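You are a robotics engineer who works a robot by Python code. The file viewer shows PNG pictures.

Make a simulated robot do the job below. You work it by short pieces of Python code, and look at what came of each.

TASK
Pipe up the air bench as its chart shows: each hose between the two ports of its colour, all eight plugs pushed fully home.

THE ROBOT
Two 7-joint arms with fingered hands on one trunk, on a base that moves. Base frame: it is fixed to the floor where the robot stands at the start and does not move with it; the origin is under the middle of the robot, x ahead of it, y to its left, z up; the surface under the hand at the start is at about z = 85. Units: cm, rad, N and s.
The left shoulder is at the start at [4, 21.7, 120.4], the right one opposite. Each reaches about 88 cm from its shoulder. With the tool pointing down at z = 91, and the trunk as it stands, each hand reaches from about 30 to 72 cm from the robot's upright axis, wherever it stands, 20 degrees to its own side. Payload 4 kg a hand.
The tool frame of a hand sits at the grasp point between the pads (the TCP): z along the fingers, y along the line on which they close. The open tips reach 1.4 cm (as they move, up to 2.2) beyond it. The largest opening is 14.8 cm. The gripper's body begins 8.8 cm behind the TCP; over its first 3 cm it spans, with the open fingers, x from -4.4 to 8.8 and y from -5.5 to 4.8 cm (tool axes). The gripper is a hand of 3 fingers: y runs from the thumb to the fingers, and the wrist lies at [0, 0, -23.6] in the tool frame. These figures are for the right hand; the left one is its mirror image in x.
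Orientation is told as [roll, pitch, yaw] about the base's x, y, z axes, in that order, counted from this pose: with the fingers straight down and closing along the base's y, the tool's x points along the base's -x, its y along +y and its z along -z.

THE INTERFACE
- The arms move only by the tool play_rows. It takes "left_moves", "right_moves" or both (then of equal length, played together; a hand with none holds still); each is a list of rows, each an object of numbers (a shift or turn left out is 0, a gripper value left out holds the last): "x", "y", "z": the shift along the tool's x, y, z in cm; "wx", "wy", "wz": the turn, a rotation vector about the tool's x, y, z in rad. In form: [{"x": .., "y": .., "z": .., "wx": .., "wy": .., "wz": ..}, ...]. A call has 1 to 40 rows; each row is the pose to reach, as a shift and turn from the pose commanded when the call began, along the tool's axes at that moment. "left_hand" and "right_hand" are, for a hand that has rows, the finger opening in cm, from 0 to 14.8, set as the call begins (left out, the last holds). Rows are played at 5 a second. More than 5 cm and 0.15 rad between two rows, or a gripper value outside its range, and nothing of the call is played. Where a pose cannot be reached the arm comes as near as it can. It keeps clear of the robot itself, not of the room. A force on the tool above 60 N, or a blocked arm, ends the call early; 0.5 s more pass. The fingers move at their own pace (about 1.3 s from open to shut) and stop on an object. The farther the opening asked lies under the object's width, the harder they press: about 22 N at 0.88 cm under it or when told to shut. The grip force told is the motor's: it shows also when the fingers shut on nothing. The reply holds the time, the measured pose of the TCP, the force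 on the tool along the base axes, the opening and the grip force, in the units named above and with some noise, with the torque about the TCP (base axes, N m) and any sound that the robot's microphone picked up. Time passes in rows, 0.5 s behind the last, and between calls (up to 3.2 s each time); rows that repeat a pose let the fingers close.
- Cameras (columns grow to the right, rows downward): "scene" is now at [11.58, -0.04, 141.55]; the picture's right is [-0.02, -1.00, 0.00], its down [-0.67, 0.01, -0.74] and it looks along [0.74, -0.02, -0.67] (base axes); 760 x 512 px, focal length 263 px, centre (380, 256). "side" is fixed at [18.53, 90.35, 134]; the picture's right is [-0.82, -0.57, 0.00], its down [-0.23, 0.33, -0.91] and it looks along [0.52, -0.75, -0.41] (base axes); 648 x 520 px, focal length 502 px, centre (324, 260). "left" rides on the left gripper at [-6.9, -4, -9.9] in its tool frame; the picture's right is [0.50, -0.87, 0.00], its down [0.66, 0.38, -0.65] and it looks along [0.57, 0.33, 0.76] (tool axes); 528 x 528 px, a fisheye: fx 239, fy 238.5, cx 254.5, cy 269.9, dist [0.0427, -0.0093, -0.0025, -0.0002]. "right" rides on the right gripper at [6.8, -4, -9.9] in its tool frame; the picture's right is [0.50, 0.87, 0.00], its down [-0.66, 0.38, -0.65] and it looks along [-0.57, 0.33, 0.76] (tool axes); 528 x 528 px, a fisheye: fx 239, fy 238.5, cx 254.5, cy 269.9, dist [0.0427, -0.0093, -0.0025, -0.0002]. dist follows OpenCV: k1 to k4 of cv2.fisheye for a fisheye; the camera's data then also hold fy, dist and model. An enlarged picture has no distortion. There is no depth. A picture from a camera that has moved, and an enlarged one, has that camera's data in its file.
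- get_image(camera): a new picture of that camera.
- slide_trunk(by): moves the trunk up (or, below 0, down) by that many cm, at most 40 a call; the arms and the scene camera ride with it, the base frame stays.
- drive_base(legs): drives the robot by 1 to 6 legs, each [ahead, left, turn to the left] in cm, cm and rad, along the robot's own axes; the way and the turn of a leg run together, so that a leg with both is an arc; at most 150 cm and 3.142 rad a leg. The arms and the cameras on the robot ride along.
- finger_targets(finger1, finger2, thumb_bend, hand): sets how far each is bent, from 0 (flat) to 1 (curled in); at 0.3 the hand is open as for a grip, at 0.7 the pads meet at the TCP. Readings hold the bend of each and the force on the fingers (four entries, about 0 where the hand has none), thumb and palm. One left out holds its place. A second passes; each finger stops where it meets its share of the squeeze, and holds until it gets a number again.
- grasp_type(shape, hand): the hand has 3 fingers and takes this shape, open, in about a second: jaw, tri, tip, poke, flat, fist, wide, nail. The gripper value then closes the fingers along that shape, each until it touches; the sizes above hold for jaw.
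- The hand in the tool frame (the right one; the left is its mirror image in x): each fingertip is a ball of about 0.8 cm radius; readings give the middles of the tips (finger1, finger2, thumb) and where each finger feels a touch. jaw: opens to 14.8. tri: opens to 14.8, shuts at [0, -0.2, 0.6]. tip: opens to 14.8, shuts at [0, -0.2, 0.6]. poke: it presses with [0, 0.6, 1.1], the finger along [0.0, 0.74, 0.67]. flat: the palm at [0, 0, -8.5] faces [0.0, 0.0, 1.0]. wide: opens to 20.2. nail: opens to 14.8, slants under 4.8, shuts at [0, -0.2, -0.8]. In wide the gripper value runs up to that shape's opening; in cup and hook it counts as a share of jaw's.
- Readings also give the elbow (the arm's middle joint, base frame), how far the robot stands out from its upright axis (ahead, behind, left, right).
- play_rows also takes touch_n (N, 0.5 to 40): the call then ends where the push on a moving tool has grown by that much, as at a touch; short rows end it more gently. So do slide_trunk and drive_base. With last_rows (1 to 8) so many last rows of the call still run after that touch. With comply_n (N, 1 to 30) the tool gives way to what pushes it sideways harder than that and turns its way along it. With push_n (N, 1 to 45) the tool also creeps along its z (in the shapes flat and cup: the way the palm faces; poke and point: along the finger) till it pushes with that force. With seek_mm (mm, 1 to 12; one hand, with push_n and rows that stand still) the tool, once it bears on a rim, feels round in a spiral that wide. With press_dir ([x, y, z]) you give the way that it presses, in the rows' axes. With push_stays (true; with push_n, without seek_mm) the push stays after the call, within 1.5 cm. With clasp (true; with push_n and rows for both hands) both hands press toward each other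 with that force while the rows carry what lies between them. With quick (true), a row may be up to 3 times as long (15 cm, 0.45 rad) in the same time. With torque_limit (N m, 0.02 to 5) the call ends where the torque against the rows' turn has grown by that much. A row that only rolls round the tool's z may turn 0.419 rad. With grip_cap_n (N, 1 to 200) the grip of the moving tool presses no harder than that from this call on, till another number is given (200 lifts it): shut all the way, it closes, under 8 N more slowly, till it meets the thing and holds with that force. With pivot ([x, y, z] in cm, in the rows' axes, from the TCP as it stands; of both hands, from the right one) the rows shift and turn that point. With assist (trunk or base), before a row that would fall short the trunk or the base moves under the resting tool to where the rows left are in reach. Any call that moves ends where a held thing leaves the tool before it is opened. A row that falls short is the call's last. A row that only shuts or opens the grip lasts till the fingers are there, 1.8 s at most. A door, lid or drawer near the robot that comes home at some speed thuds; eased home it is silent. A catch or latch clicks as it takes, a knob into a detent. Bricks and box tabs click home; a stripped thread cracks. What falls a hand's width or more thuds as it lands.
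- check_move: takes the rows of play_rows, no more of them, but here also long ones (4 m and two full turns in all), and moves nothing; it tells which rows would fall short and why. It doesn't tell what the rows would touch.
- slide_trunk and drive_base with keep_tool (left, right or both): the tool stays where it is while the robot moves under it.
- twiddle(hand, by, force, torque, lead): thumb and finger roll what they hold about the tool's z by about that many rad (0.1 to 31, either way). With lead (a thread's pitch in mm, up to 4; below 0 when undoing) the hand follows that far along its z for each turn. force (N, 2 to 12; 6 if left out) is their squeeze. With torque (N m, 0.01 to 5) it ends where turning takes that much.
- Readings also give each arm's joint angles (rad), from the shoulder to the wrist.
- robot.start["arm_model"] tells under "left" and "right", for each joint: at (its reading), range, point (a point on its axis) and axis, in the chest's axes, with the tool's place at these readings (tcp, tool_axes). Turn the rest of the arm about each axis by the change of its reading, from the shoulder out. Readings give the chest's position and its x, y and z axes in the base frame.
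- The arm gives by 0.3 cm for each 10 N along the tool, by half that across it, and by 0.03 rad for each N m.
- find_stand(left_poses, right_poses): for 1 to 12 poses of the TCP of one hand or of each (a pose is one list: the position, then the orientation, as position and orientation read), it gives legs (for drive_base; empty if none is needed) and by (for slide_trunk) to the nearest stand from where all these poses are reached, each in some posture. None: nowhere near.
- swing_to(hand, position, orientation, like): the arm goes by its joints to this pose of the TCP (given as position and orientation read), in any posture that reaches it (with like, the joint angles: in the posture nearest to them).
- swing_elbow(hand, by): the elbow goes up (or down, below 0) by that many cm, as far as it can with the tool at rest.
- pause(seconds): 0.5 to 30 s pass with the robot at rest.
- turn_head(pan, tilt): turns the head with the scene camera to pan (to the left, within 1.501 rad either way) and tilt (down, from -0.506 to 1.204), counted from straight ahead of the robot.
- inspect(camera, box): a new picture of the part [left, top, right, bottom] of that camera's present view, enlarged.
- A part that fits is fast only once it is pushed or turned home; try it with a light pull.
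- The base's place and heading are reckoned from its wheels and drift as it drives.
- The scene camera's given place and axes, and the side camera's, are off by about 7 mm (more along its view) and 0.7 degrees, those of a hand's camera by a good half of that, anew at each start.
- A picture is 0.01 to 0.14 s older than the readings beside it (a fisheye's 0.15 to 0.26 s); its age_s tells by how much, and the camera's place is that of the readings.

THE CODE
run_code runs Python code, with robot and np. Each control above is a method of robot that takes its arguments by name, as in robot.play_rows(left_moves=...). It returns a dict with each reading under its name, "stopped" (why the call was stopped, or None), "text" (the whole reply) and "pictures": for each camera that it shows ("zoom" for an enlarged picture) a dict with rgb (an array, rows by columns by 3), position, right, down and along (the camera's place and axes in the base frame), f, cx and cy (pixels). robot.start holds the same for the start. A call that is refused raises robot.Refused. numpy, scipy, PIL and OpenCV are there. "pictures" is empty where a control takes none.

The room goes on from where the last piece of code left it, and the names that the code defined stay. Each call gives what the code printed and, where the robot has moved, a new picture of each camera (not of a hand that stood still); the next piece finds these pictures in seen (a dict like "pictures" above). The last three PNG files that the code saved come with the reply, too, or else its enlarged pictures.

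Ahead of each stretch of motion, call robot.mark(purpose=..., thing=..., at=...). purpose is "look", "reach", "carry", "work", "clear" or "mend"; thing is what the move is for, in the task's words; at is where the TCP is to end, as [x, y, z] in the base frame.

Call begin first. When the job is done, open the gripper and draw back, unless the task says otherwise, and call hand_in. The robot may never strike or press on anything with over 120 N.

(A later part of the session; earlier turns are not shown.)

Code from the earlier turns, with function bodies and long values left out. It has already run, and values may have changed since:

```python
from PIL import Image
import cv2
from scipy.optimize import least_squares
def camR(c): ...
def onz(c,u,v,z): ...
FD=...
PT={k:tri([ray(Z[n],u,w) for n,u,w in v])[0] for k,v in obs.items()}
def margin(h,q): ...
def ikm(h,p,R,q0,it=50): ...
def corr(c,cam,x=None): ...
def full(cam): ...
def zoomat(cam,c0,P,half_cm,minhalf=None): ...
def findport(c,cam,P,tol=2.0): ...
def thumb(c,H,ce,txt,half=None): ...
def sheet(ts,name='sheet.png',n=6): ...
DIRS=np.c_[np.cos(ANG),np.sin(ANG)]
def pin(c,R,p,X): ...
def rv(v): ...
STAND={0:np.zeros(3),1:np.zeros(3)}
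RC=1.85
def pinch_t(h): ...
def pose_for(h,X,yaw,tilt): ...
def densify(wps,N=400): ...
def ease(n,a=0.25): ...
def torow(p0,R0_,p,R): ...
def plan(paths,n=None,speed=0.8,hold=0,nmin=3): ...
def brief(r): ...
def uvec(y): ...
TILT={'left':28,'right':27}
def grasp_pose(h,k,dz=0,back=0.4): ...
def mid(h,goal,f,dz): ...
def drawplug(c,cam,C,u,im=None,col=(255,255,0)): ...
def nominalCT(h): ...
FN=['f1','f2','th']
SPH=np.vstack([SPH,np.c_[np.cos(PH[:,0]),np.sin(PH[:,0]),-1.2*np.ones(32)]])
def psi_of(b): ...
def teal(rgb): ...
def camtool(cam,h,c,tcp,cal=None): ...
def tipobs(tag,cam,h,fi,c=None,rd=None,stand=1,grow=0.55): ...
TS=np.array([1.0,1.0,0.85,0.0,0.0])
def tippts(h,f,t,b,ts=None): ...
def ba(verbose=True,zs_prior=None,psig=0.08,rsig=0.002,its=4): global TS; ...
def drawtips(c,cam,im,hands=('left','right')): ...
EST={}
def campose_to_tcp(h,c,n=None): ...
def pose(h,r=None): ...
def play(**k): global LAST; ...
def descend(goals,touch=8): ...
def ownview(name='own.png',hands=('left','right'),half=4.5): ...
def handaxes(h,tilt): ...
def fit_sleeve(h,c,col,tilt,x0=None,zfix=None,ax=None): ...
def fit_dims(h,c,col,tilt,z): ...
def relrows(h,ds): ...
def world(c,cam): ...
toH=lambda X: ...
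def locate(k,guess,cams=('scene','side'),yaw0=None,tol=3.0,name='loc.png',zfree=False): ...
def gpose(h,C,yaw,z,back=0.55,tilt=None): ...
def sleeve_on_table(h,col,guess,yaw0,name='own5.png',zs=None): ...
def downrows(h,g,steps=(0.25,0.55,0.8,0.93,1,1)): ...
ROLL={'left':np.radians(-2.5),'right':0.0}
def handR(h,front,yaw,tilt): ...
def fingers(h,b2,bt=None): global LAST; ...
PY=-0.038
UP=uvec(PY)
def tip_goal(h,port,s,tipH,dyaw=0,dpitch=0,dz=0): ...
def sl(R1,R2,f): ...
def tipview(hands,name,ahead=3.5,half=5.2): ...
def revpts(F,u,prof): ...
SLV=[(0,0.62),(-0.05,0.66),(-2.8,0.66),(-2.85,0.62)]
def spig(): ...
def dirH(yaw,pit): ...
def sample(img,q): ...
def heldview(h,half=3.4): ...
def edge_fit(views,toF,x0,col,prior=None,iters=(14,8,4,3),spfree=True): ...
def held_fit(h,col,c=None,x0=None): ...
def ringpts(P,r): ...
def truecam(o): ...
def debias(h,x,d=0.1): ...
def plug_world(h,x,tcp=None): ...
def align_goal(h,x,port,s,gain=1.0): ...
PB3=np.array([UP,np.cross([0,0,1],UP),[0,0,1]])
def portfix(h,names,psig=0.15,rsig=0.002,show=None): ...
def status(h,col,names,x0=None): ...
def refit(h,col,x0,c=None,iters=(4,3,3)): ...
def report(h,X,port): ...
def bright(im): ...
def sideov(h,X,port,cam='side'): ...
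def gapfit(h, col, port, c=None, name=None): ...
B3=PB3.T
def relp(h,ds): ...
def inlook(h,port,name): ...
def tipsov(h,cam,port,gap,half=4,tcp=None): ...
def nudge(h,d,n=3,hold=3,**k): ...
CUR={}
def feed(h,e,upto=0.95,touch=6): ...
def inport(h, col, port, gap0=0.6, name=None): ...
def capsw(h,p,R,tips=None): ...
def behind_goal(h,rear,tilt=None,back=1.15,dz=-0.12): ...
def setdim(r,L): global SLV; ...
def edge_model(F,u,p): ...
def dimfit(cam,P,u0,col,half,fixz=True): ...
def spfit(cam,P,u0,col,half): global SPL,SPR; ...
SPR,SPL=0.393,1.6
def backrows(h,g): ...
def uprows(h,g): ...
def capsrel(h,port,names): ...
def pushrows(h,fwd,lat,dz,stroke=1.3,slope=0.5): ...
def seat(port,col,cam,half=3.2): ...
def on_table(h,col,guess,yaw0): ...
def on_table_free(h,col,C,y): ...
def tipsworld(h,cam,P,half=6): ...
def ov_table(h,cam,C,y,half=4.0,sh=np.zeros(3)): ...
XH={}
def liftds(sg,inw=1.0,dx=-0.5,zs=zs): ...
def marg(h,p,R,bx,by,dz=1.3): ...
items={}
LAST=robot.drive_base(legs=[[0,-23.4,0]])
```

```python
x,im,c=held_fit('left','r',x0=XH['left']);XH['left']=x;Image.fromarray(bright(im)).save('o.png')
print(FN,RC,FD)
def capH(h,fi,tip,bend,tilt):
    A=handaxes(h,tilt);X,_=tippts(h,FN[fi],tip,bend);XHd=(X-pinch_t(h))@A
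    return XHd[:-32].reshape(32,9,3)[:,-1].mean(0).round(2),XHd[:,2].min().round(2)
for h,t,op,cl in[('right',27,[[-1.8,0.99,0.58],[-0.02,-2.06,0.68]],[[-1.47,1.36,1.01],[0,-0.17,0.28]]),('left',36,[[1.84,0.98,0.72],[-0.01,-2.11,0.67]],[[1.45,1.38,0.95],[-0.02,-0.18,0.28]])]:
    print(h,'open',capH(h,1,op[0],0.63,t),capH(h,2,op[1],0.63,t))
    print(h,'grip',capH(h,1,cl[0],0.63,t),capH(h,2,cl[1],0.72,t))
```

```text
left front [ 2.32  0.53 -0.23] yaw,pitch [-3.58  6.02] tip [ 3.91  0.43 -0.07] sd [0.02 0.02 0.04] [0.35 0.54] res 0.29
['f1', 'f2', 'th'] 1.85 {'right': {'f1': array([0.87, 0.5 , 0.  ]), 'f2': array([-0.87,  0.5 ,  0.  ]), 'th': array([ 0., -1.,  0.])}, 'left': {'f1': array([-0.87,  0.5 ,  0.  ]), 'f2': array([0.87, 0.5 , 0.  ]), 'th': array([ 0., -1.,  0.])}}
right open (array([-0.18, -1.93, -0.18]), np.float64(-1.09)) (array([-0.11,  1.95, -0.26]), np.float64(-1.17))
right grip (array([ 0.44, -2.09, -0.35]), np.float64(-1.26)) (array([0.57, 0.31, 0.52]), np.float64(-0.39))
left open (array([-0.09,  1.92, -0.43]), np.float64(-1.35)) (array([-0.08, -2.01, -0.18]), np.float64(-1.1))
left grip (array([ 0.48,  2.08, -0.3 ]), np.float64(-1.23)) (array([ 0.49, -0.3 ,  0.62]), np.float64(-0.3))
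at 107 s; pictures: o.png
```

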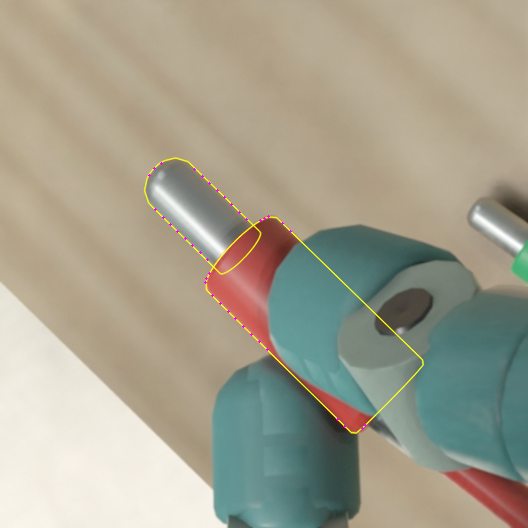

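```python
print(TS, SPH.shape)
def gripov(h,cam,x,half=3.0,sh=np.zeros(3),draw=True):
    p,R=campose_to_tcp(h,full(h));T,u=plug_world(h,x,(p,R));F=T-u*SPL
    a=zoomat(cam,full(cam),F-u*1.3+sh,half,minhalf=8);cc=world(a,cam);im=bright(cc['rgb']).copy()
    if not draw: return im[:512,:600]
    for pts in [revpts(F+sh,u,SLV),revpts(F+sh,u,spig())]:
        cv2.polylines(im,[cv2.convexHull(np.round(pin(cc,camR(cc),cc['position'],pts)-.5).astype(np.int32))],True,(255,255,0),1)
    for fi in (1,2):
        X,_=tippts(h,FN[fi],LAST[h+'_fingertips'][fi],LAST[h+'_bend'][fi]);X=p+sh+X@R.T
        cv2.polylines(im,[cv2.convexHull(np.round(pin(cc,camR(cc),cc['position'],X)-.5).astype(np.int32))],True,(255,0,0),1)
        for P,col in((LAST[h+'_fingertips'][fi],(255,255,255)),(LAST[h+'_touch'][fi],(255,0,255))):
            q=pin(cc,camR(cc),cc['position'],(p+sh+R@np.array(P,float))[None])[0];cv2.circle(im,(int(q[0]),int(q[1])),3,col,-1)
    return im[:512,:600]
Image.fromarray(np.hstack([gripov('left',c,XH['left'],half=3.5) for c in('left','side','scene')])).save('o.png')
```

```text
[ 0.97  0.97  0.81 -0.02  0.22] (320, 3)
at 107 s; pictures: o.png
```

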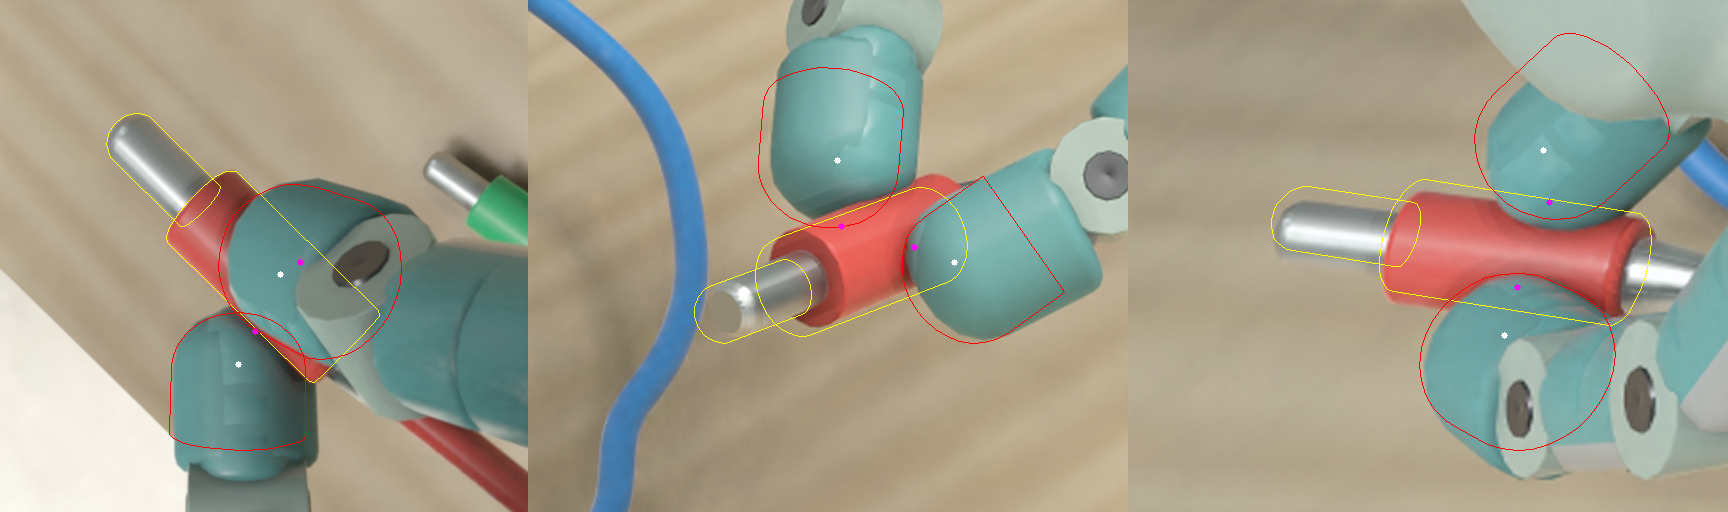

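```python
import linecache
r=robot.get_image(camera='scene');print(r['text'][:600]);c0=r['pictures']['scene']
print(c0['position'])
obs={};ts=[]
for k in ['LOCK','AUX','A','B','SHUT','OPEN']:
    c=zoomat('scene',c0,PT[k],3.0,minhalf=10);b=findport(c,'scene',PT[k],1.5)
    if b is None: print(k,'unseen');continue
    cc=corr(c,'scene');sup=(b[2]@DIRS.T).max(0)
    s=least_squares(lambda v:(lambda d:(d[:8]-d[8:]))((pin(cc,camR(cc),cc['position'],ringpts(PT[k]+[v[0],v[1],0],0.8))@DIRS.T).max(0)-sup),[0,0])
    obs[k]=s.x;ts.append(thumb(c,b[2],b[1],k));print(k,s.x)
sheet(ts,'ports.png',len(ts))
NEW={}
for k in ['gL','gR','yL','yR']:
    NEW[k]=locate(k,CUR[k][0],cams=('scene',),yaw0=CUR[k][1],name='loc.png');print('   shift',NEW[k][0]-CUR[k][0])
g=onz(corr(c0,'scene'),569,376,85.71);print(g)
NEW['rR']=locate('rR',g,cams=('scene',),yaw0=-1.6)
Image.fromarray(bright(zoomat('scene',c0,g,9)['rgb'])).save('o.png')
```

```text
taken
[ 30.06  10.   142.8 ]
LOCK [-0.32  0.57]
AUX unseen
A unseen
B [-0.12  0.57]
SHUT [-0.05  0.57]
OPEN [0.05 0.57]
gL [58.08 31.52  1.62 -0.    0.  ] 92.80672456666555 res 0.02515470805159925 ['scene']
   shift [-0.08  0.46 -0.  ]
gR [ 58.85 -20.99  -1.6   -0.     0.  ] -91.73116781474937 res 0.03202321144919474 ['scene']
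   shift [ 0.02  0.43 -0.  ]
yL [52.95 23.31  1.53 -0.   -0.  ] 87.77620562953275 res 0.014435254446055245 ['scene']
   shift [-0.17  0.42 -0.  ]
yR [ 51.31 -25.1   -1.6   -0.    -0.  ] -91.86616252657453 res 0.030058248075530942 ['scene']
   shift [ 0.03  0.29 -0.  ]
[ 53.15 -31.17  85.71]
rR [ 53.11 -30.96  -1.68  -0.    -0.  ] -95.9949783984694 res 0.03375420945912668 ['scene']
at 107 s; pictures: ports.png, loc.png, o.png
```

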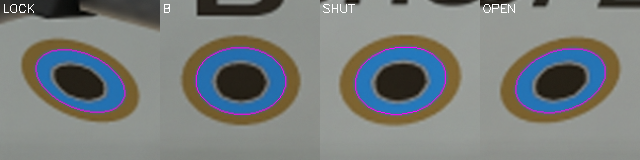

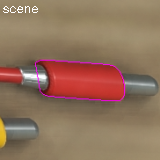

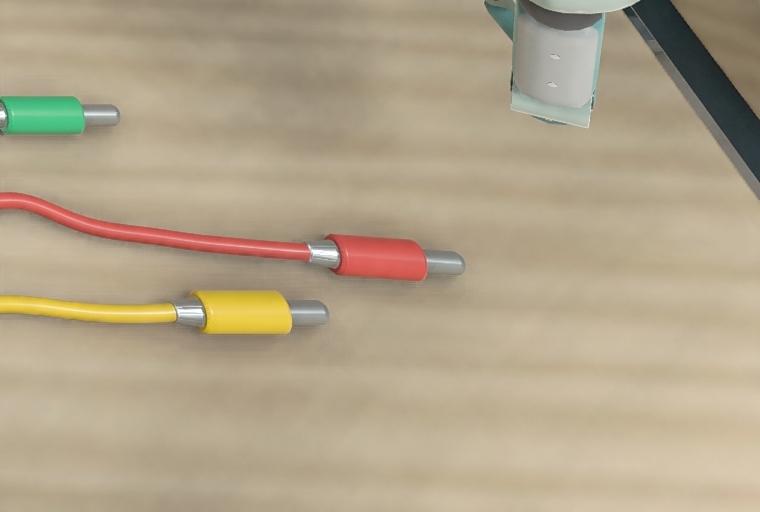

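```python
print(B3,PB3)
def restand(dx,dy,dth):
    global PY,UP,B3,PB3
    Rz=rv([0,0,dth]);c0=np.array([60,15,0.]);T=lambda p:Rz@(np.array(p,float)-c0)+c0+[dx,dy,0]
    for k in PT: PT[k]=T(PT[k])
    for k in CUR: CUR[k]=(T(CUR[k][0]),CUR[k][1]+dth)
    PY+=dth;UP=uvec(PY);B3=Rz@B3;PB3=B3.T
    s=STAND[0];t=Rz@np.array([s[0],s[1],0]);STAND[0]=np.array([t[0]+dx,t[1]+dy,s[2]+dth])
restand(-0.136,0.44,0.0044)
CUR.update(NEW)
print(PY,{k:PT[k].round(2).tolist() for k in ['A','B','SHUT','OPEN']})
C,y=CUR['rR']
g=gpose('right',C,y,88.3,back=0.45)
EST['right']=campose_to_tcp('right',full('right'))
p,R=pose('right')
mv=plan({'right':[(p*0.45+g[0]*0.55+[-0.4,0.2,0],g[1]),g]},n=6)
print(robot.check_move(**mv)['text'][:300])
robot.mark(purpose='mend',thing='red hose, right plug',at=[float(v) for v in gpose('right',C,y,86.05,back=0.45)[0]])
fingers('right',0.635)
r=play(**mv)
```

```text
[[ 1.    0.04  0.  ]
 [-0.04  1.    0.  ]
 [ 0.   -0.    1.  ]] [[ 1.   -0.04  0.  ]
 [ 0.04  1.   -0.  ]
 [ 0.    0.    1.  ]]
-0.0336 {'A': [89.24, 20.65, 90.44], 'B': [88.89, 10.27, 90.44], 'SHUT': [88.39, -4.5, 90.44], 'OPEN': [87.65, -26.46, 90.44]}
every row is in reach
right fingertips at the last pose, as now bent (base frame): [[52.2, -40.3, 95.6], [52.3, -30.6, 88.3], [53.4, -31.0, 88.9]]
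t 108.3 stopped: None
left tcp [59.38 32.02 98.05] pinch [59.4  31.62 97.02] F [0.2, 0.4, 0.0] [0.27, 0.24, 0.06] T [0.0, 0.02, 0.01] q [ 1.79  0.41 -2.    2.12 -2.42  2.27  0.26] elb [56.26, 44.28, 128.28]
    bend [0.01, 0.63, 0.72] ff [0.0, 8.2, 0.0, 0.0, 8.3, 0.0] tips [[-9.8, 5.64, -1.38], [1.45, 1.38, 0.95], [-0.02, -0.18, 0.28]] grip 8.0
right tcp [ 54.74 -31.92  98.16] pinch [ 54.78 -31.37  97.21] F [0.0, 1.1, -1.0] [-0.05, -0.15, -0.2] T [0.0, -0.02, 0.0] q [ 2.06  1.1  -2.28  2.26 -2.45  2.05 -0.04] elb [39.98, -42.81, 128.69]
    bend [0.0, 0.63, 0.63] ff [0.0, 0.1, 0.1, 0.0, 0.1, 0.0] tips [[9.69, 5.58, -1.38], [-1.82, 0.95, 0.62], [-0.07, -2.01, 0.62]] grip 0.1
  > left_touch: [-, [1.1, 0.92, 1.01], [0.49, -0.17, 1.16]]
t 110.0 stopped: None
left tcp [59.39 32.02 98.05] pinch [59.41 31.62 97.02] F [-0.7, 0.9, -0.4]  T [0.0, -0.01, -0.01] q [ 1.79  0.41 -2.    2.12 -2.42  2.27  0.26] elb [56.26, 44.28, 128.28]
    bend [0.01, 0.63, 0.72] ff [0.0, 8.2, 0.0, 0.0, 8.3, 0.0] tips [[-9.8, 5.64, -1.38], [1.45, 1.38, 0.95], [-0.02, -0.18, 0.28]] grip 8.4
right tcp [ 53.07 -31.04  89.28] pinch [ 53.12 -30.49  88.33] F [-0.8, 0.5, -0.6]  T [-0.03, -0.02, -0.01] q [ 1.77  1.07 -2.27  2.24 -2.56  1.9   0.2 ] elb [42.3, -42.37, 123.77]
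    bend [0.0, 0.63, 0.63] ff [0.1, 0.0, 0.1, 0.0, 0.0, 0.1] tips [[9.69, 5.58, -1.38], [-1.82, 0.95, 0.62], [-0.07, -2.01, 0.62]] grip 0.0
  > left_touch: [-, [1.1, 0.87, 0.98], [0.59, -0.28, 1.14]]
  > right joints allow a turn about the tool's z of: [3.142, -3.316]
at 110 s; pictures: scene, right, side
```

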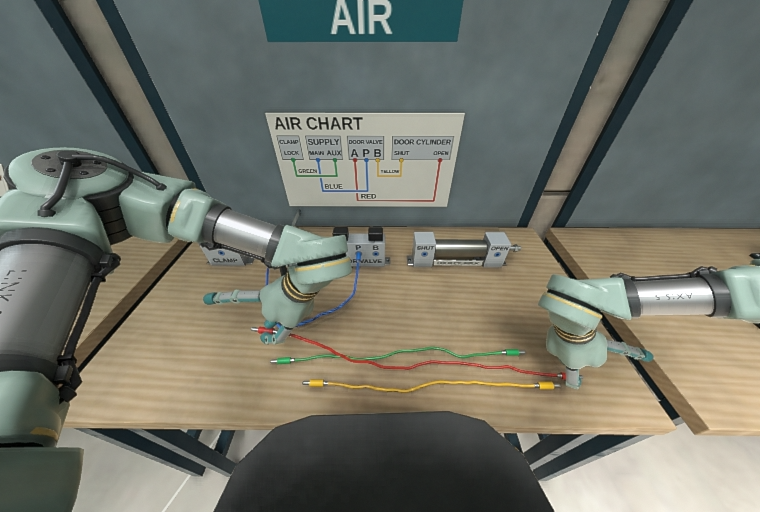

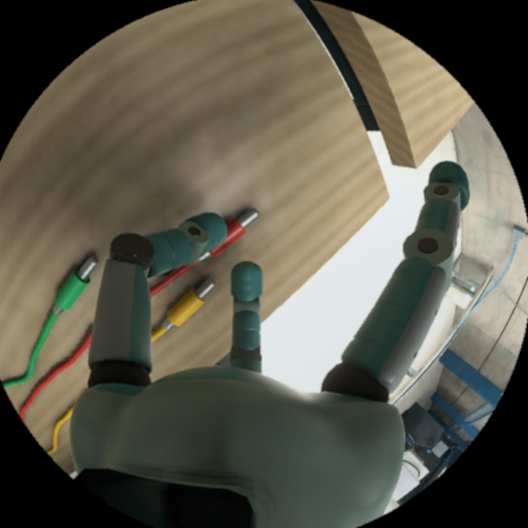

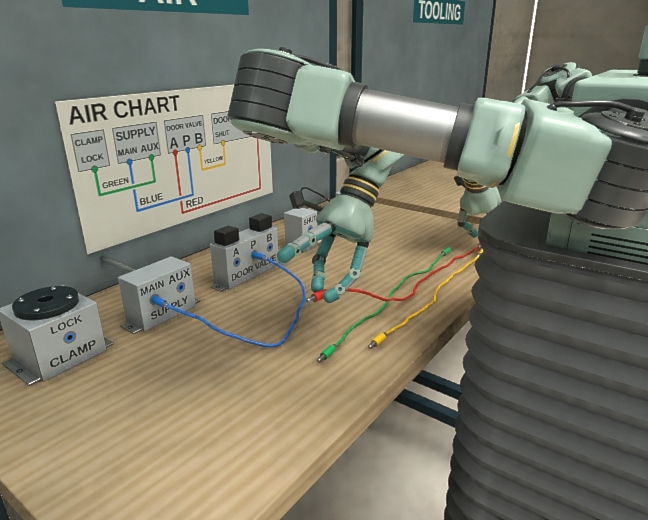

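```python
Cr,yr,i2=on_table('right','r',CUR['rR'][0],CUR['rR'][1])
Image.fromarray(i2).save('o.png')
```

```text
right sleeve [ 53.11 -30.81  85.71] -95.7 res 3.0 13 pinch now [ 53.15 -30.57  88.33]
   edge fit [ 53.11 -30.8   85.7 ] -95.8 res 0.22
at 110 s; pictures: o.png
```

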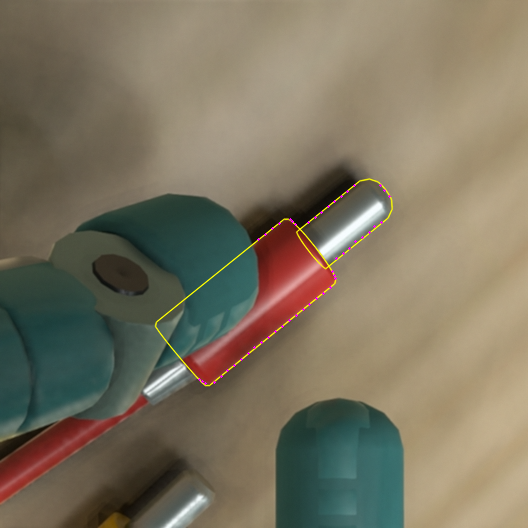

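```python
gr=gpose('right',Cr,yr,85.97,back=0.6)
r=play(right_moves=downrows('right',gr,steps=(0.25,0.55,0.8,0.93,1,1,1)))
Cr,yr,i2=on_table('right','r',Cr,yr)
Image.fromarray(i2).save('o.png')
p,R=EST['right'];d=p+R@pinch_t('right')-Cr;print('pinch-C along',d@uvec(yr),'left',d@uvec(yr+np.pi/2),'z',d[2])
```

```text
t 111.9 stopped: None
left tcp [59.31 32.03 97.99] pinch [59.33 31.63 96.96] F [0.2, 0.3, 0.0] [0.3, 0.26, -0.45] T [0.03, -0.03, -0.01] q [ 1.79  0.41 -2.    2.12 -2.42  2.27  0.26] elb [56.26, 44.28, 128.28]
    bend [0.01, 0.63, 0.72] ff [0.0, 8.2, 0.1, 0.0, 8.3, 0.0] tips [[-9.8, 5.64, -1.38], [1.45, 1.38, 0.95], [-0.02, -0.18, 0.28]] grip 8.5
right tcp [ 53.23 -30.67  87.08] pinch [ 53.29 -30.12  86.13] F [-0.4, -0.7, 3.8] [0.44, -0.42, 3.25] T [0.0, -0.06, 0.0] q [ 1.69  1.04 -2.26  2.21 -2.6   1.86  0.26] elb [43.37, -41.96, 122.55]
    bend [0.0, 0.63, 0.64] ff [0.0, 0.1, 0.0, 0.0, 3.4, 0.0] tips [[9.69, 5.58, -1.38], [-1.82, 0.95, 0.62], [-0.07, -2.01, 0.62]] grip 1.7
  > left_touch: [-, [1.07, 0.81, 1.0], [0.48, -0.2, 1.14]]
  > right_touch: [-, -, [-0.5, -2.18, 1.54]]
  > right joints allow a turn about the tool's z of: [2.967, -3.316]
right sleeve [ 53.04 -30.88  85.71] -95.6 res 0.8 10 pinch now [ 53.29 -30.16  86.08]
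   edge fit [ 53.05 -30.88  85.72] -95.9 res 0.31
pinch-C along -0.737017536485405 left 0.1691953761771895 z 0.37287454063648795
at 112 s; pictures: scene, right, side, o.png
```

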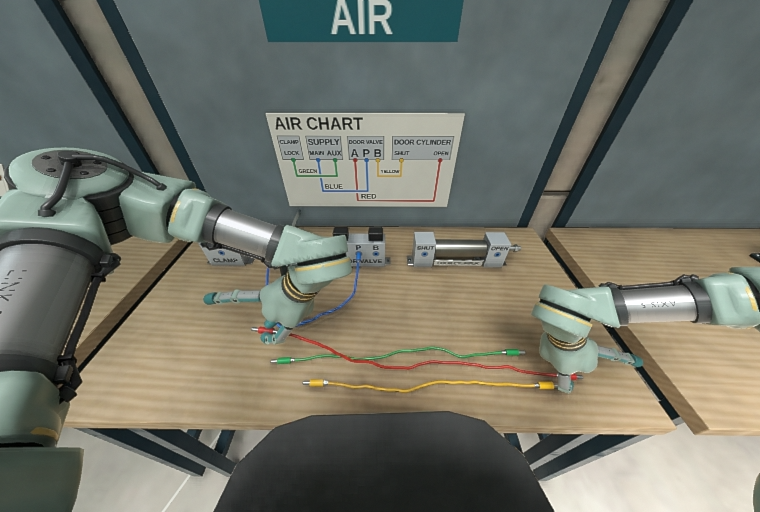

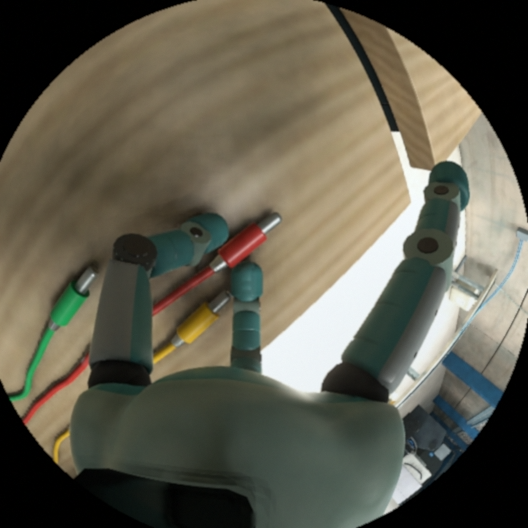

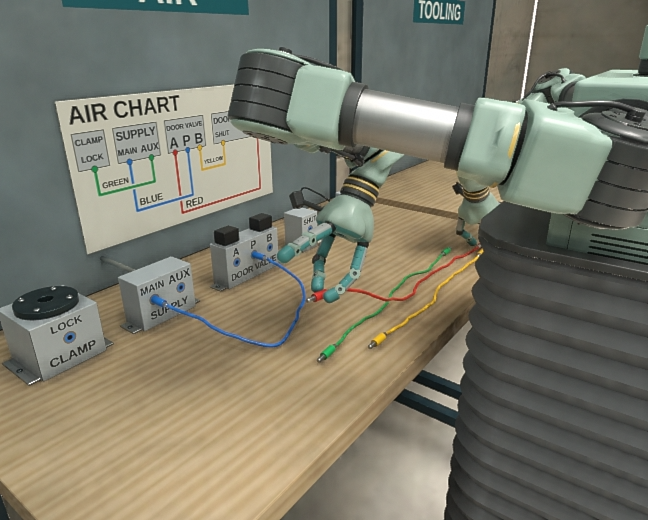

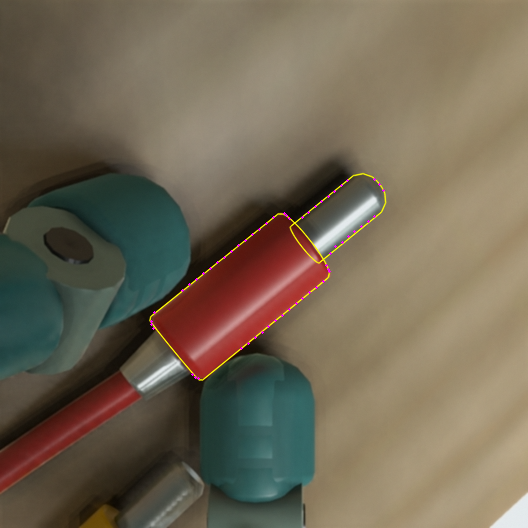

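```python
d=-0.12*uvec(yr+np.pi/2)+0.1*uvec(yr)+[0,0,0.11]
r=play(right_moves=relrows('right',[d]))
fingers('right',0.745,0.69)
```

```text
t 112.7 stopped: None
left tcp [59.32 32.05 97.98] pinch [59.34 31.65 96.95] F [-0.8, 0.6, 0.7]  T [-0.02, 0.0, -0.02] q [ 1.79  0.41 -2.    2.12 -2.42  2.27  0.26] elb [56.26, 44.28, 128.28]
    bend [0.01, 0.63, 0.72] ff [0.1, 8.3, 0.0, 0.1, 8.3, 0.1] tips [[-9.8, 5.64, -1.38], [1.45, 1.38, 0.95], [-0.02, -0.18, 0.28]] grip 8.4
right tcp [ 53.17 -30.6   87.27] pinch [ 53.23 -30.05  86.32] F [0.6, 0.4, 2.8]  T [0.04, -0.09, -0.03] q [ 1.7   1.05 -2.26  2.22 -2.6   1.86  0.25] elb [42.87, -42.09, 122.44]
    bend [0.0, 0.63, 0.64] ff [0.0, 0.0, 0.0, 0.1, 2.5, 0.0] tips [[9.69, 5.58, -1.38], [-1.82, 0.95, 0.62], [0.01, -2.24, 0.71]] grip 1.1
  > left_touch: [-, [1.17, 0.89, 0.98], [0.46, -0.21, 1.1]]
  > right_touch: [-, -, [-0.48, -2.43, 1.62]]
  > right joints allow a turn about the tool's z of: [2.967, -3.316]
t 114.1 stopped: None
left tcp [59.33 32.   97.99] pinch [59.35 31.6  96.96] F [-0.3, 0.6, -0.6] [0.12, -0.02, -0.08] T [-0.03, 0.0, 0.02] q [ 1.79  0.41 -2.    2.12 -2.42  2.27  0.26] elb [56.26, 44.28, 128.28]
    bend [0.01, 0.63, 0.72] ff [0.0, 8.2, 0.0, 0.0, 8.3, 0.0] tips [[-9.8, 5.64, -1.38], [1.45, 1.38, 0.95], [-0.02, -0.18, 0.28]] grip 8.1
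right tcp [ 52.98 -30.79  87.07] pinch [ 53.04 -30.24  86.12] F [0.5, -0.5, 0.7] [0.14, -0.13, 0.49] T [-0.04, -0.01, -0.02] q [ 1.7   1.05 -2.26  2.22 -2.6   1.86  0.25] elb [42.64, -41.52, 122.38]
    bend [0.0, 0.66, 0.69] ff [0.1, 8.0, 0.1, 0.0, 7.2, 0.1] tips [[9.69, 5.58, -1.38], [-1.09, 1.16, 0.68], [0.05, -0.6, 0.24]] grip 8.1
  > left_touch: [-, [1.08, 0.86, 1.04], [0.5, -0.18, 1.1]]
  > right_touch: [-, [-0.83, 0.61, 0.81], [-0.28, -0.36, 0.56]]
at 114 s; pictures: scene, right, side
```

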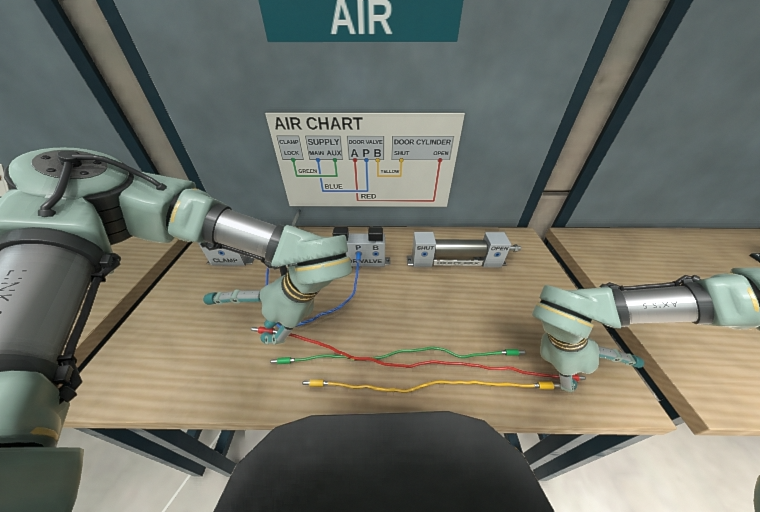

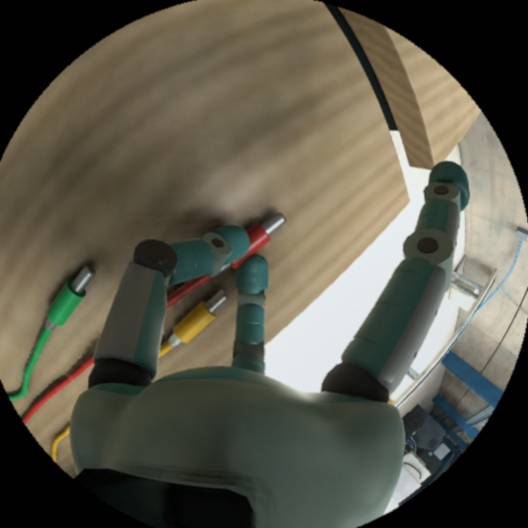

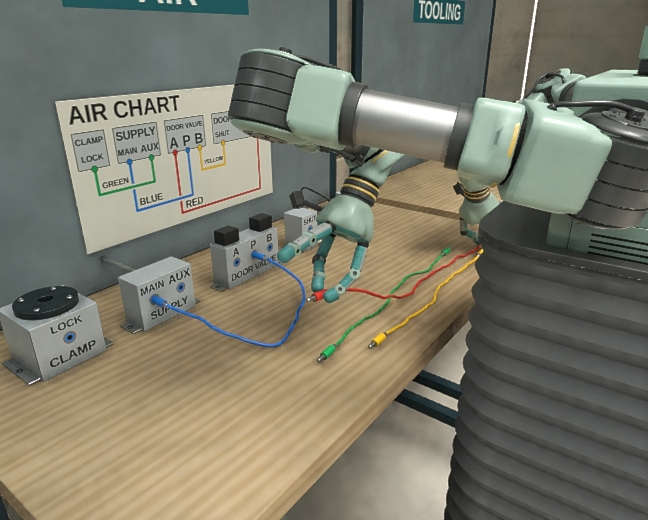

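```python
def gripq(h):
    t=np.array(LAST[h+'_fingertips'][1:],float);A=handaxes(h,TILT[h]);o='%s tips apart %.2f tipsH %s'%(h,np.linalg.norm(t[0]-t[1]),((t-pinch_t(h))@A).round(2).tolist())
    try:
        c=np.array(LAST[h+'_touch'][1:],float);o+=' chord %.2f touchH %s rel %s'%(np.linalg.norm(c[0]-c[1]),((c-pinch_t(h))@A).round(2).tolist(),((c-t)@A).round(2).tolist())
    except Exception as e: o+=' touch '+str(LAST.get(h+'_touch'))
    print(o)
gripq('right');gripq('left')
fingers('right',0.655,0.655)
r=play(right_moves=relrows('right',[[0,0,-0.1],[0,0,-0.2],[0,0,-0.2]]))
gripq('right')
```

```text
right tips apart 2.14 tipsH [[0.54, -1.55, 0.18], [0.43, 0.54, 0.62]] chord 1.14 touchH [[0.55, -0.94, 0.04], [0.43, 0.17, 0.26]] rel [[0.01, 0.61, -0.14], [-0.0, -0.37, -0.36]]
left tips apart 2.25 tipsH [[0.5, 1.92, -0.16], [0.5, -0.13, 0.77]] chord 1.19 touchH [[0.6, 1.28, -0.17], [0.62, 0.09, -0.17]] rel [[0.1, -0.64, -0.01], [0.12, 0.22, -0.94]]
t 115.6 stopped: None
left tcp [59.32 32.02 97.99] pinch [59.34 31.62 96.96] F [0.1, -0.3, -0.7] [0.03, 0.09, 0.05] T [0.0, 0.01, 0.0] q [ 1.79  0.41 -2.    2.12 -2.42  2.27  0.26] elb [56.26, 44.28, 128.28]
    bend [0.01, 0.63, 0.72] ff [0.1, 8.3, 0.0, 0.0, 8.3, 0.0] tips [[-9.8, 5.64, -1.38], [1.45, 1.38, 0.95], [-0.02, -0.18, 0.28]] grip 8.4
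right tcp [ 52.98 -30.77  87.09] pinch [ 53.04 -30.22  86.14] F [-0.8, 0.5, 1.3] [0.41, 0.0, 0.28] T [-0.02, -0.01, 0.0] q [ 1.7   1.05 -2.26  2.22 -2.6   1.86  0.25] elb [42.64, -41.52, 122.38]
    bend [0.0, 0.65, 0.65] ff [0.1, 0.1, 0.0, 0.1, 0.5, 0.0] tips [[9.69, 5.58, -1.38], [-1.36, 0.92, 0.59], [0.05, -1.46, 0.28]] grip 0.4
  > left_touch: [-, [1.06, 0.88, 0.93], [0.45, -0.25, 1.05]]
  > right_touch: [-, -, [-0.56, -1.02, 0.78]]
t 116.8 stopped: None
left tcp [59.33 32.03 97.99] pinch [59.35 31.63 96.96] F [-0.4, 0.6, -0.8]  T [0.02, 0.0, -0.06] q [ 1.79  0.41 -2.    2.12 -2.42  2.27  0.26] elb [56.26, 44.28, 128.28]
    bend [0.01, 0.63, 0.72] ff [0.1, 8.2, 0.0, 0.0, 8.4, 0.1] tips [[-9.8, 5.64, -1.38], [1.45, 1.38, 0.95], [-0.02, -0.18, 0.28]] grip 7.9
right tcp [ 53.11 -30.59  86.95] pinch [ 53.17 -30.04  86.  ] F [1.9, 0.4, 2.9]  T [-0.03, -0.01, 0.03] q [ 1.69  1.05 -2.26  2.22 -2.6   1.86  0.26] elb [42.85, -41.93, 122.25]
    bend [0.0, 0.65, 0.65] ff [0.0, 0.1, 0.0, 0.0, 2.7, 0.0] tips [[9.69, 5.58, -1.38], [-1.55, 0.88, 0.47], [-0.01, -1.27, 0.43]] grip 1.5
  > left_touch: [-, [1.16, 0.86, 1.04], [0.52, -0.22, 1.17]]
  > right_touch: [-, -, [-0.32, -0.86, 0.67]]
  > right joints allow a turn about the tool's z of: [2.967, -3.316]
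right tips apart 2.64 tipsH [[-0.04, -1.54, 0.13], [0.17, 1.09, 0.28]] touch [None, None, [-0.32, -0.86, 0.67]]
at 117 s; pictures: scene, right, side
```

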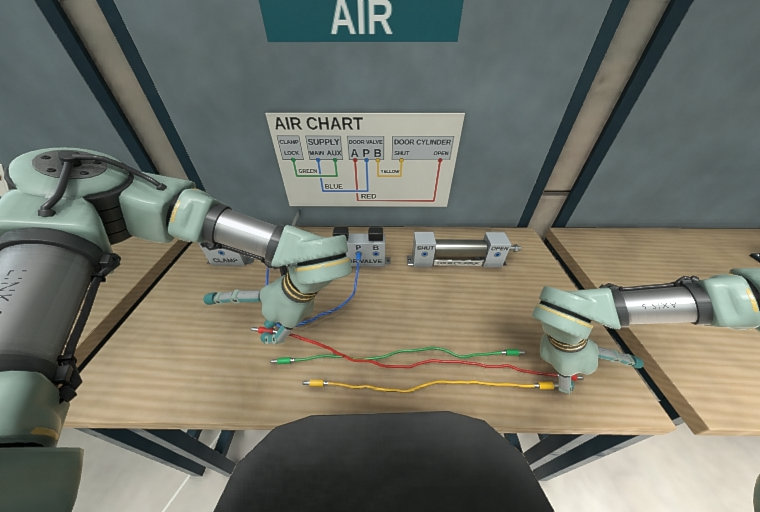

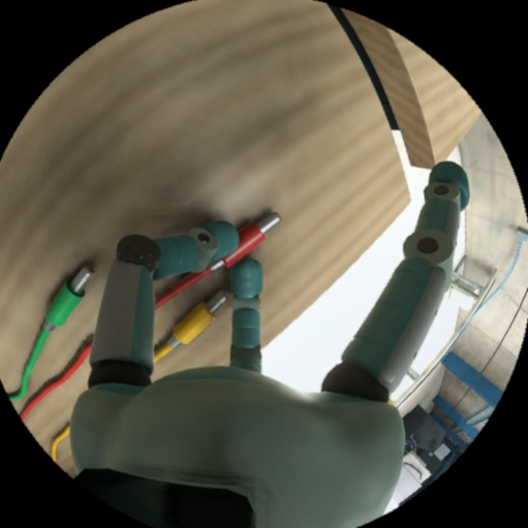

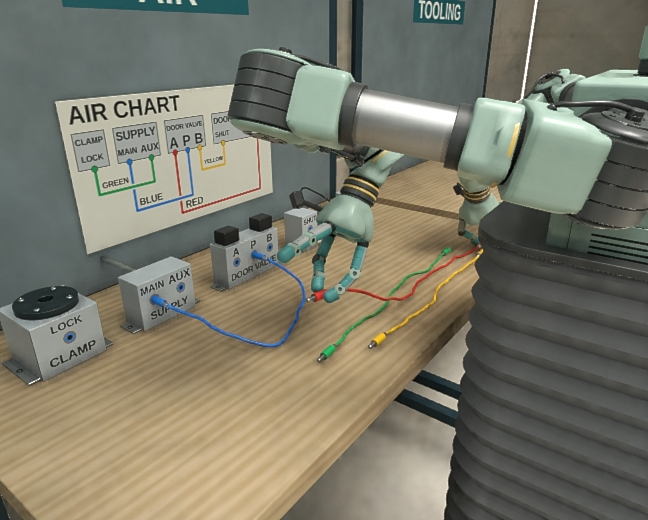

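```python
h='right';p,R=pose(h);pn=p+R@pinch_t(h);ROLL['right']=np.radians(-3)
rows=[]
for f,lat,dz in[(0.5,0.2,0.05),(1,0.32,-0.02),(1,0.32,-0.1),(1,0.32,-0.1)]:
    R2=rv(uvec(yr)*ROLL[h]*f)@R;rows.append(torow(p,R,pn+lat*uvec(yr+np.pi/2)+[0,0,dz]-R2@pinch_t(h),R2))
r=play(right_moves=rows);gripq(h)
Cr,yr,i2=on_table('right','r',Cr,yr)
Image.fromarray(i2).save('o.png')
p,R=EST['right'];d=p+R@pinch_t('right')-Cr;print('pinch-C along',d@uvec(yr),'left',d@uvec(yr+np.pi/2),'z',d[2])
```

```text
t 118.2 stopped: None
left tcp [59.32 32.02 97.99] pinch [59.34 31.62 96.96] F [0.2, 0.1, -0.6]  T [0.02, 0.01, -0.02] q [ 1.79  0.41 -2.    2.12 -2.42  2.27  0.26] elb [56.26, 44.28, 128.28]
    bend [0.01, 0.63, 0.72] ff [0.1, 8.1, 0.0, 0.0, 8.4, 0.1] tips [[-9.8, 5.64, -1.38], [1.45, 1.38, 0.95], [-0.02, -0.18, 0.28]] grip 8.8
right tcp [ 53.37 -30.75  86.88] pinch [ 53.38 -30.2   85.93] F [-0.2, 0.0, 1.3]  T [-0.02, 0.01, -0.01] q [ 1.69  1.03 -2.25  2.16 -2.54  1.85  0.2 ] elb [43.77, -41.36, 122.06]
    bend [0.0, 0.65, 0.65] ff [0.0, 1.9, 0.0, 0.1, 1.0, 0.1] tips [[9.69, 5.58, -1.38], [-1.55, 0.72, 0.63], [-0.02, -1.36, 0.35]] grip 1.8
  > left_touch: [-, [1.05, 0.9, 1.04], [0.47, -0.21, 1.15]]
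  > right_touch: [-, [-1.35, 0.32, 0.98], [-0.37, -0.98, 0.57]]
  > right joints allow a turn about the tool's z of: [3.142, -3.316]
right tips apart 2.60 tipsH [[-0.04, -1.4, 0.02], [0.09, 1.18, 0.26]] chord 1.68 touchH [[0.1, -0.97, -0.33], [0.09, 0.67, 0.04]] rel [[0.14, 0.43, -0.35], [-0.0, -0.52, -0.22]]
right sleeve [ 53.27 -30.87  85.71] -92.8 res 1.2 9 pinch now [ 53.43 -30.21  85.76]
   edge fit [ 53.32 -30.89  85.71] -97.7 res 0.24
pinch-C along -0.6948601941354758 left 0.022695479142828885 z 0.050585527629863236
at 119 s; pictures: scene, right, side, o.png
```

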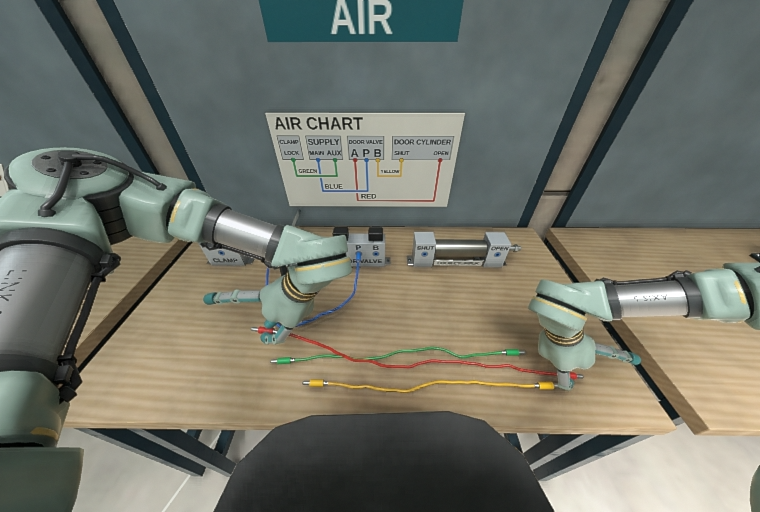

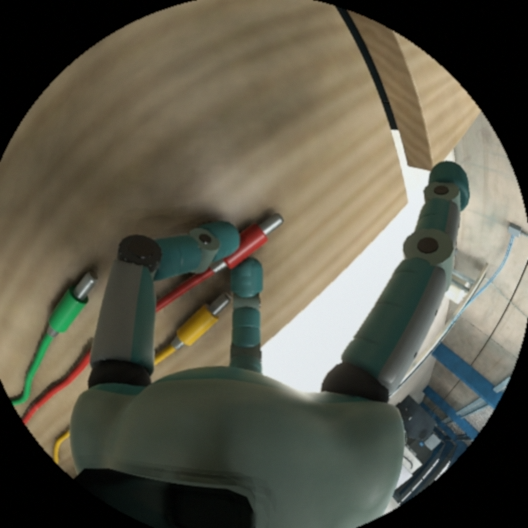

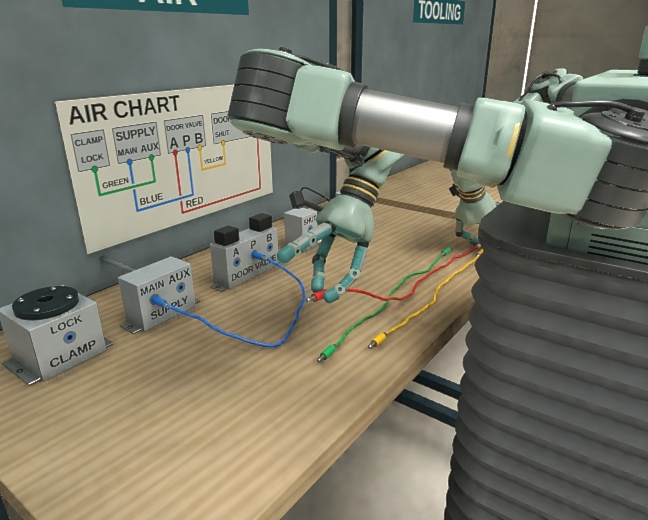

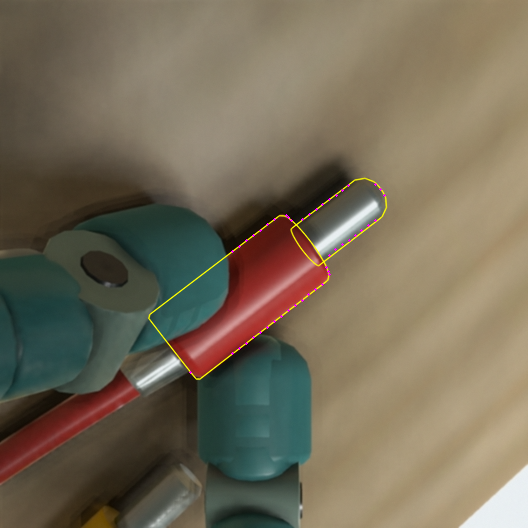

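```python
fingers('right',0.745,0.68);gripq('right')
```

```text
t 120.5 stopped: None
left tcp [59.34 32.02 97.98] pinch [59.36 31.62 96.95] F [-0.8, -0.1, -0.7] [-0.05, -0.15, -0.18] T [-0.03, 0.01, 0.01] q [ 1.79  0.41 -2.    2.12 -2.42  2.27  0.26] elb [56.03, 44.18, 128.21]
    bend [0.01, 0.63, 0.72] ff [0.0, 8.2, 0.0, 0.1, 8.4, 0.0] tips [[-9.8, 5.64, -1.38], [1.45, 1.38, 0.95], [-0.02, -0.18, 0.28]] grip 8.3
right tcp [ 53.39 -30.76  86.81] pinch [ 53.4  -30.21  85.86] F [0.9, 1.7, 4.4] [0.5, 0.36, 4.41] T [0.05, -0.04, 0.0] q [ 1.69  1.03 -2.25  2.17 -2.53  1.85  0.2 ] elb [43.77, -41.36, 122.06]
    bend [0.0, 0.7, 0.64] ff [0.1, 3.6, 0.1, 0.0, 6.4, 0.0] tips [[9.69, 5.58, -1.38], [-0.76, 0.63, 0.39], [-0.02, -1.67, 0.51]] grip 5.3
  > left_touch: [-, [1.09, 0.85, 1.0], [0.53, -0.26, 1.11]]
  > right_touch: [-, [-0.72, 0.02, 0.61], [-0.4, -1.49, 1.01]]
right tips apart 2.42 tipsH [[0.42, -0.9, 0.5], [0.02, 1.44, 0.04]] chord 1.59 touchH [[0.28, -0.37, 0.15], [0.04, 1.07, -0.5]] rel [[-0.14, 0.53, -0.35], [0.01, -0.37, -0.54]]
at 121 s; pictures: scene, side
```

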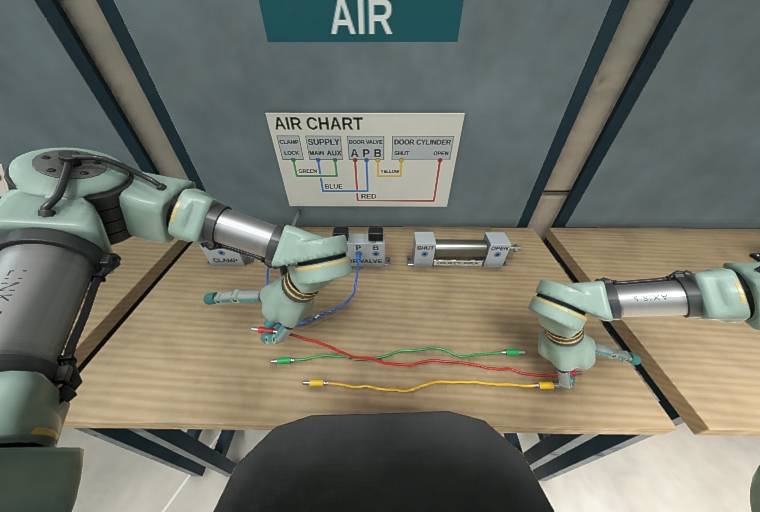

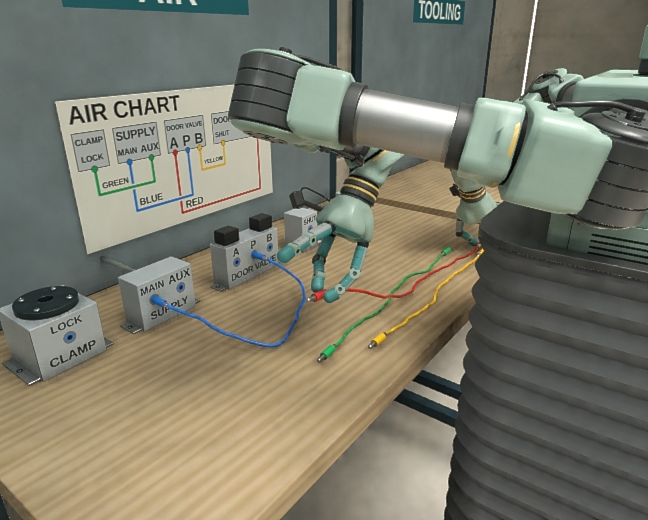

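```python
LAST=robot.pause(seconds=0.5);brief(LAST);gripq('right')
x,im,c=held_fit('right','r',x0=[2.1,0.25,-0.15,0,0]);
Image.fromarray(np.hstack([bright(im)[:512],gripov('right','scene',x,half=3.5,draw=False)])).save('o.png')
```

```text
t 121.8 stopped: None
left tcp [59.32 32.02 98.  ] pinch [59.34 31.62 96.97] F [-0.2, 0.4, -0.7] [0.36, -0.04, -0.03] T [0.0, -0.01, 0.0] q [ 1.79  0.41 -2.    2.12 -2.42  2.27  0.26] elb [56.03, 44.18, 128.21]
    bend [0.01, 0.63, 0.72] ff [0.0, 8.2, 0.0, 0.0, 8.4, 0.0] tips [[-9.8, 5.64, -1.38], [1.45, 1.38, 0.95], [-0.02, -0.18, 0.28]] grip 8.5
right tcp [ 53.43 -30.74  86.81] pinch [ 53.44 -30.19  85.86] F [0.4, 1.5, 3.4] [-0.94, 0.04, 2.48] T [0.04, -0.02, -0.02] q [ 1.69  1.03 -2.25  2.17 -2.53  1.85  0.2 ] elb [43.77, -41.36, 122.06]
    bend [0.0, 0.7, 0.65] ff [0.1, 3.5, 0.0, 0.0, 6.3, 0.0] tips [[9.69, 5.58, -1.38], [-0.68, 0.55, 0.36], [-0.03, -1.49, 0.5]] grip 5.2
  > left_touch: [-, [1.09, 0.78, 1.01], [0.49, -0.24, 1.12]]
  > right_touch: [-, [-0.6, 0.08, 0.54], [-0.4, -1.26, 1.0]]
right tips apart 2.15 tipsH [[0.44, -0.79, 0.53], [0.09, 1.28, 0.09]] chord 1.43 touchH [[0.37, -0.36, 0.27], [0.14, 0.87, -0.43]] rel [[-0.07, 0.43, -0.26], [0.04, -0.41, -0.52]]
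right front [ 2.3   0.51 -0.26] yaw,pitch [ 4.79 -7.95] tip [ 3.88  0.64 -0.48] sd [0.01 0.02 0.05] [0.41 0.67] res 0.35
at 122 s; pictures: scene, side, o.png
```

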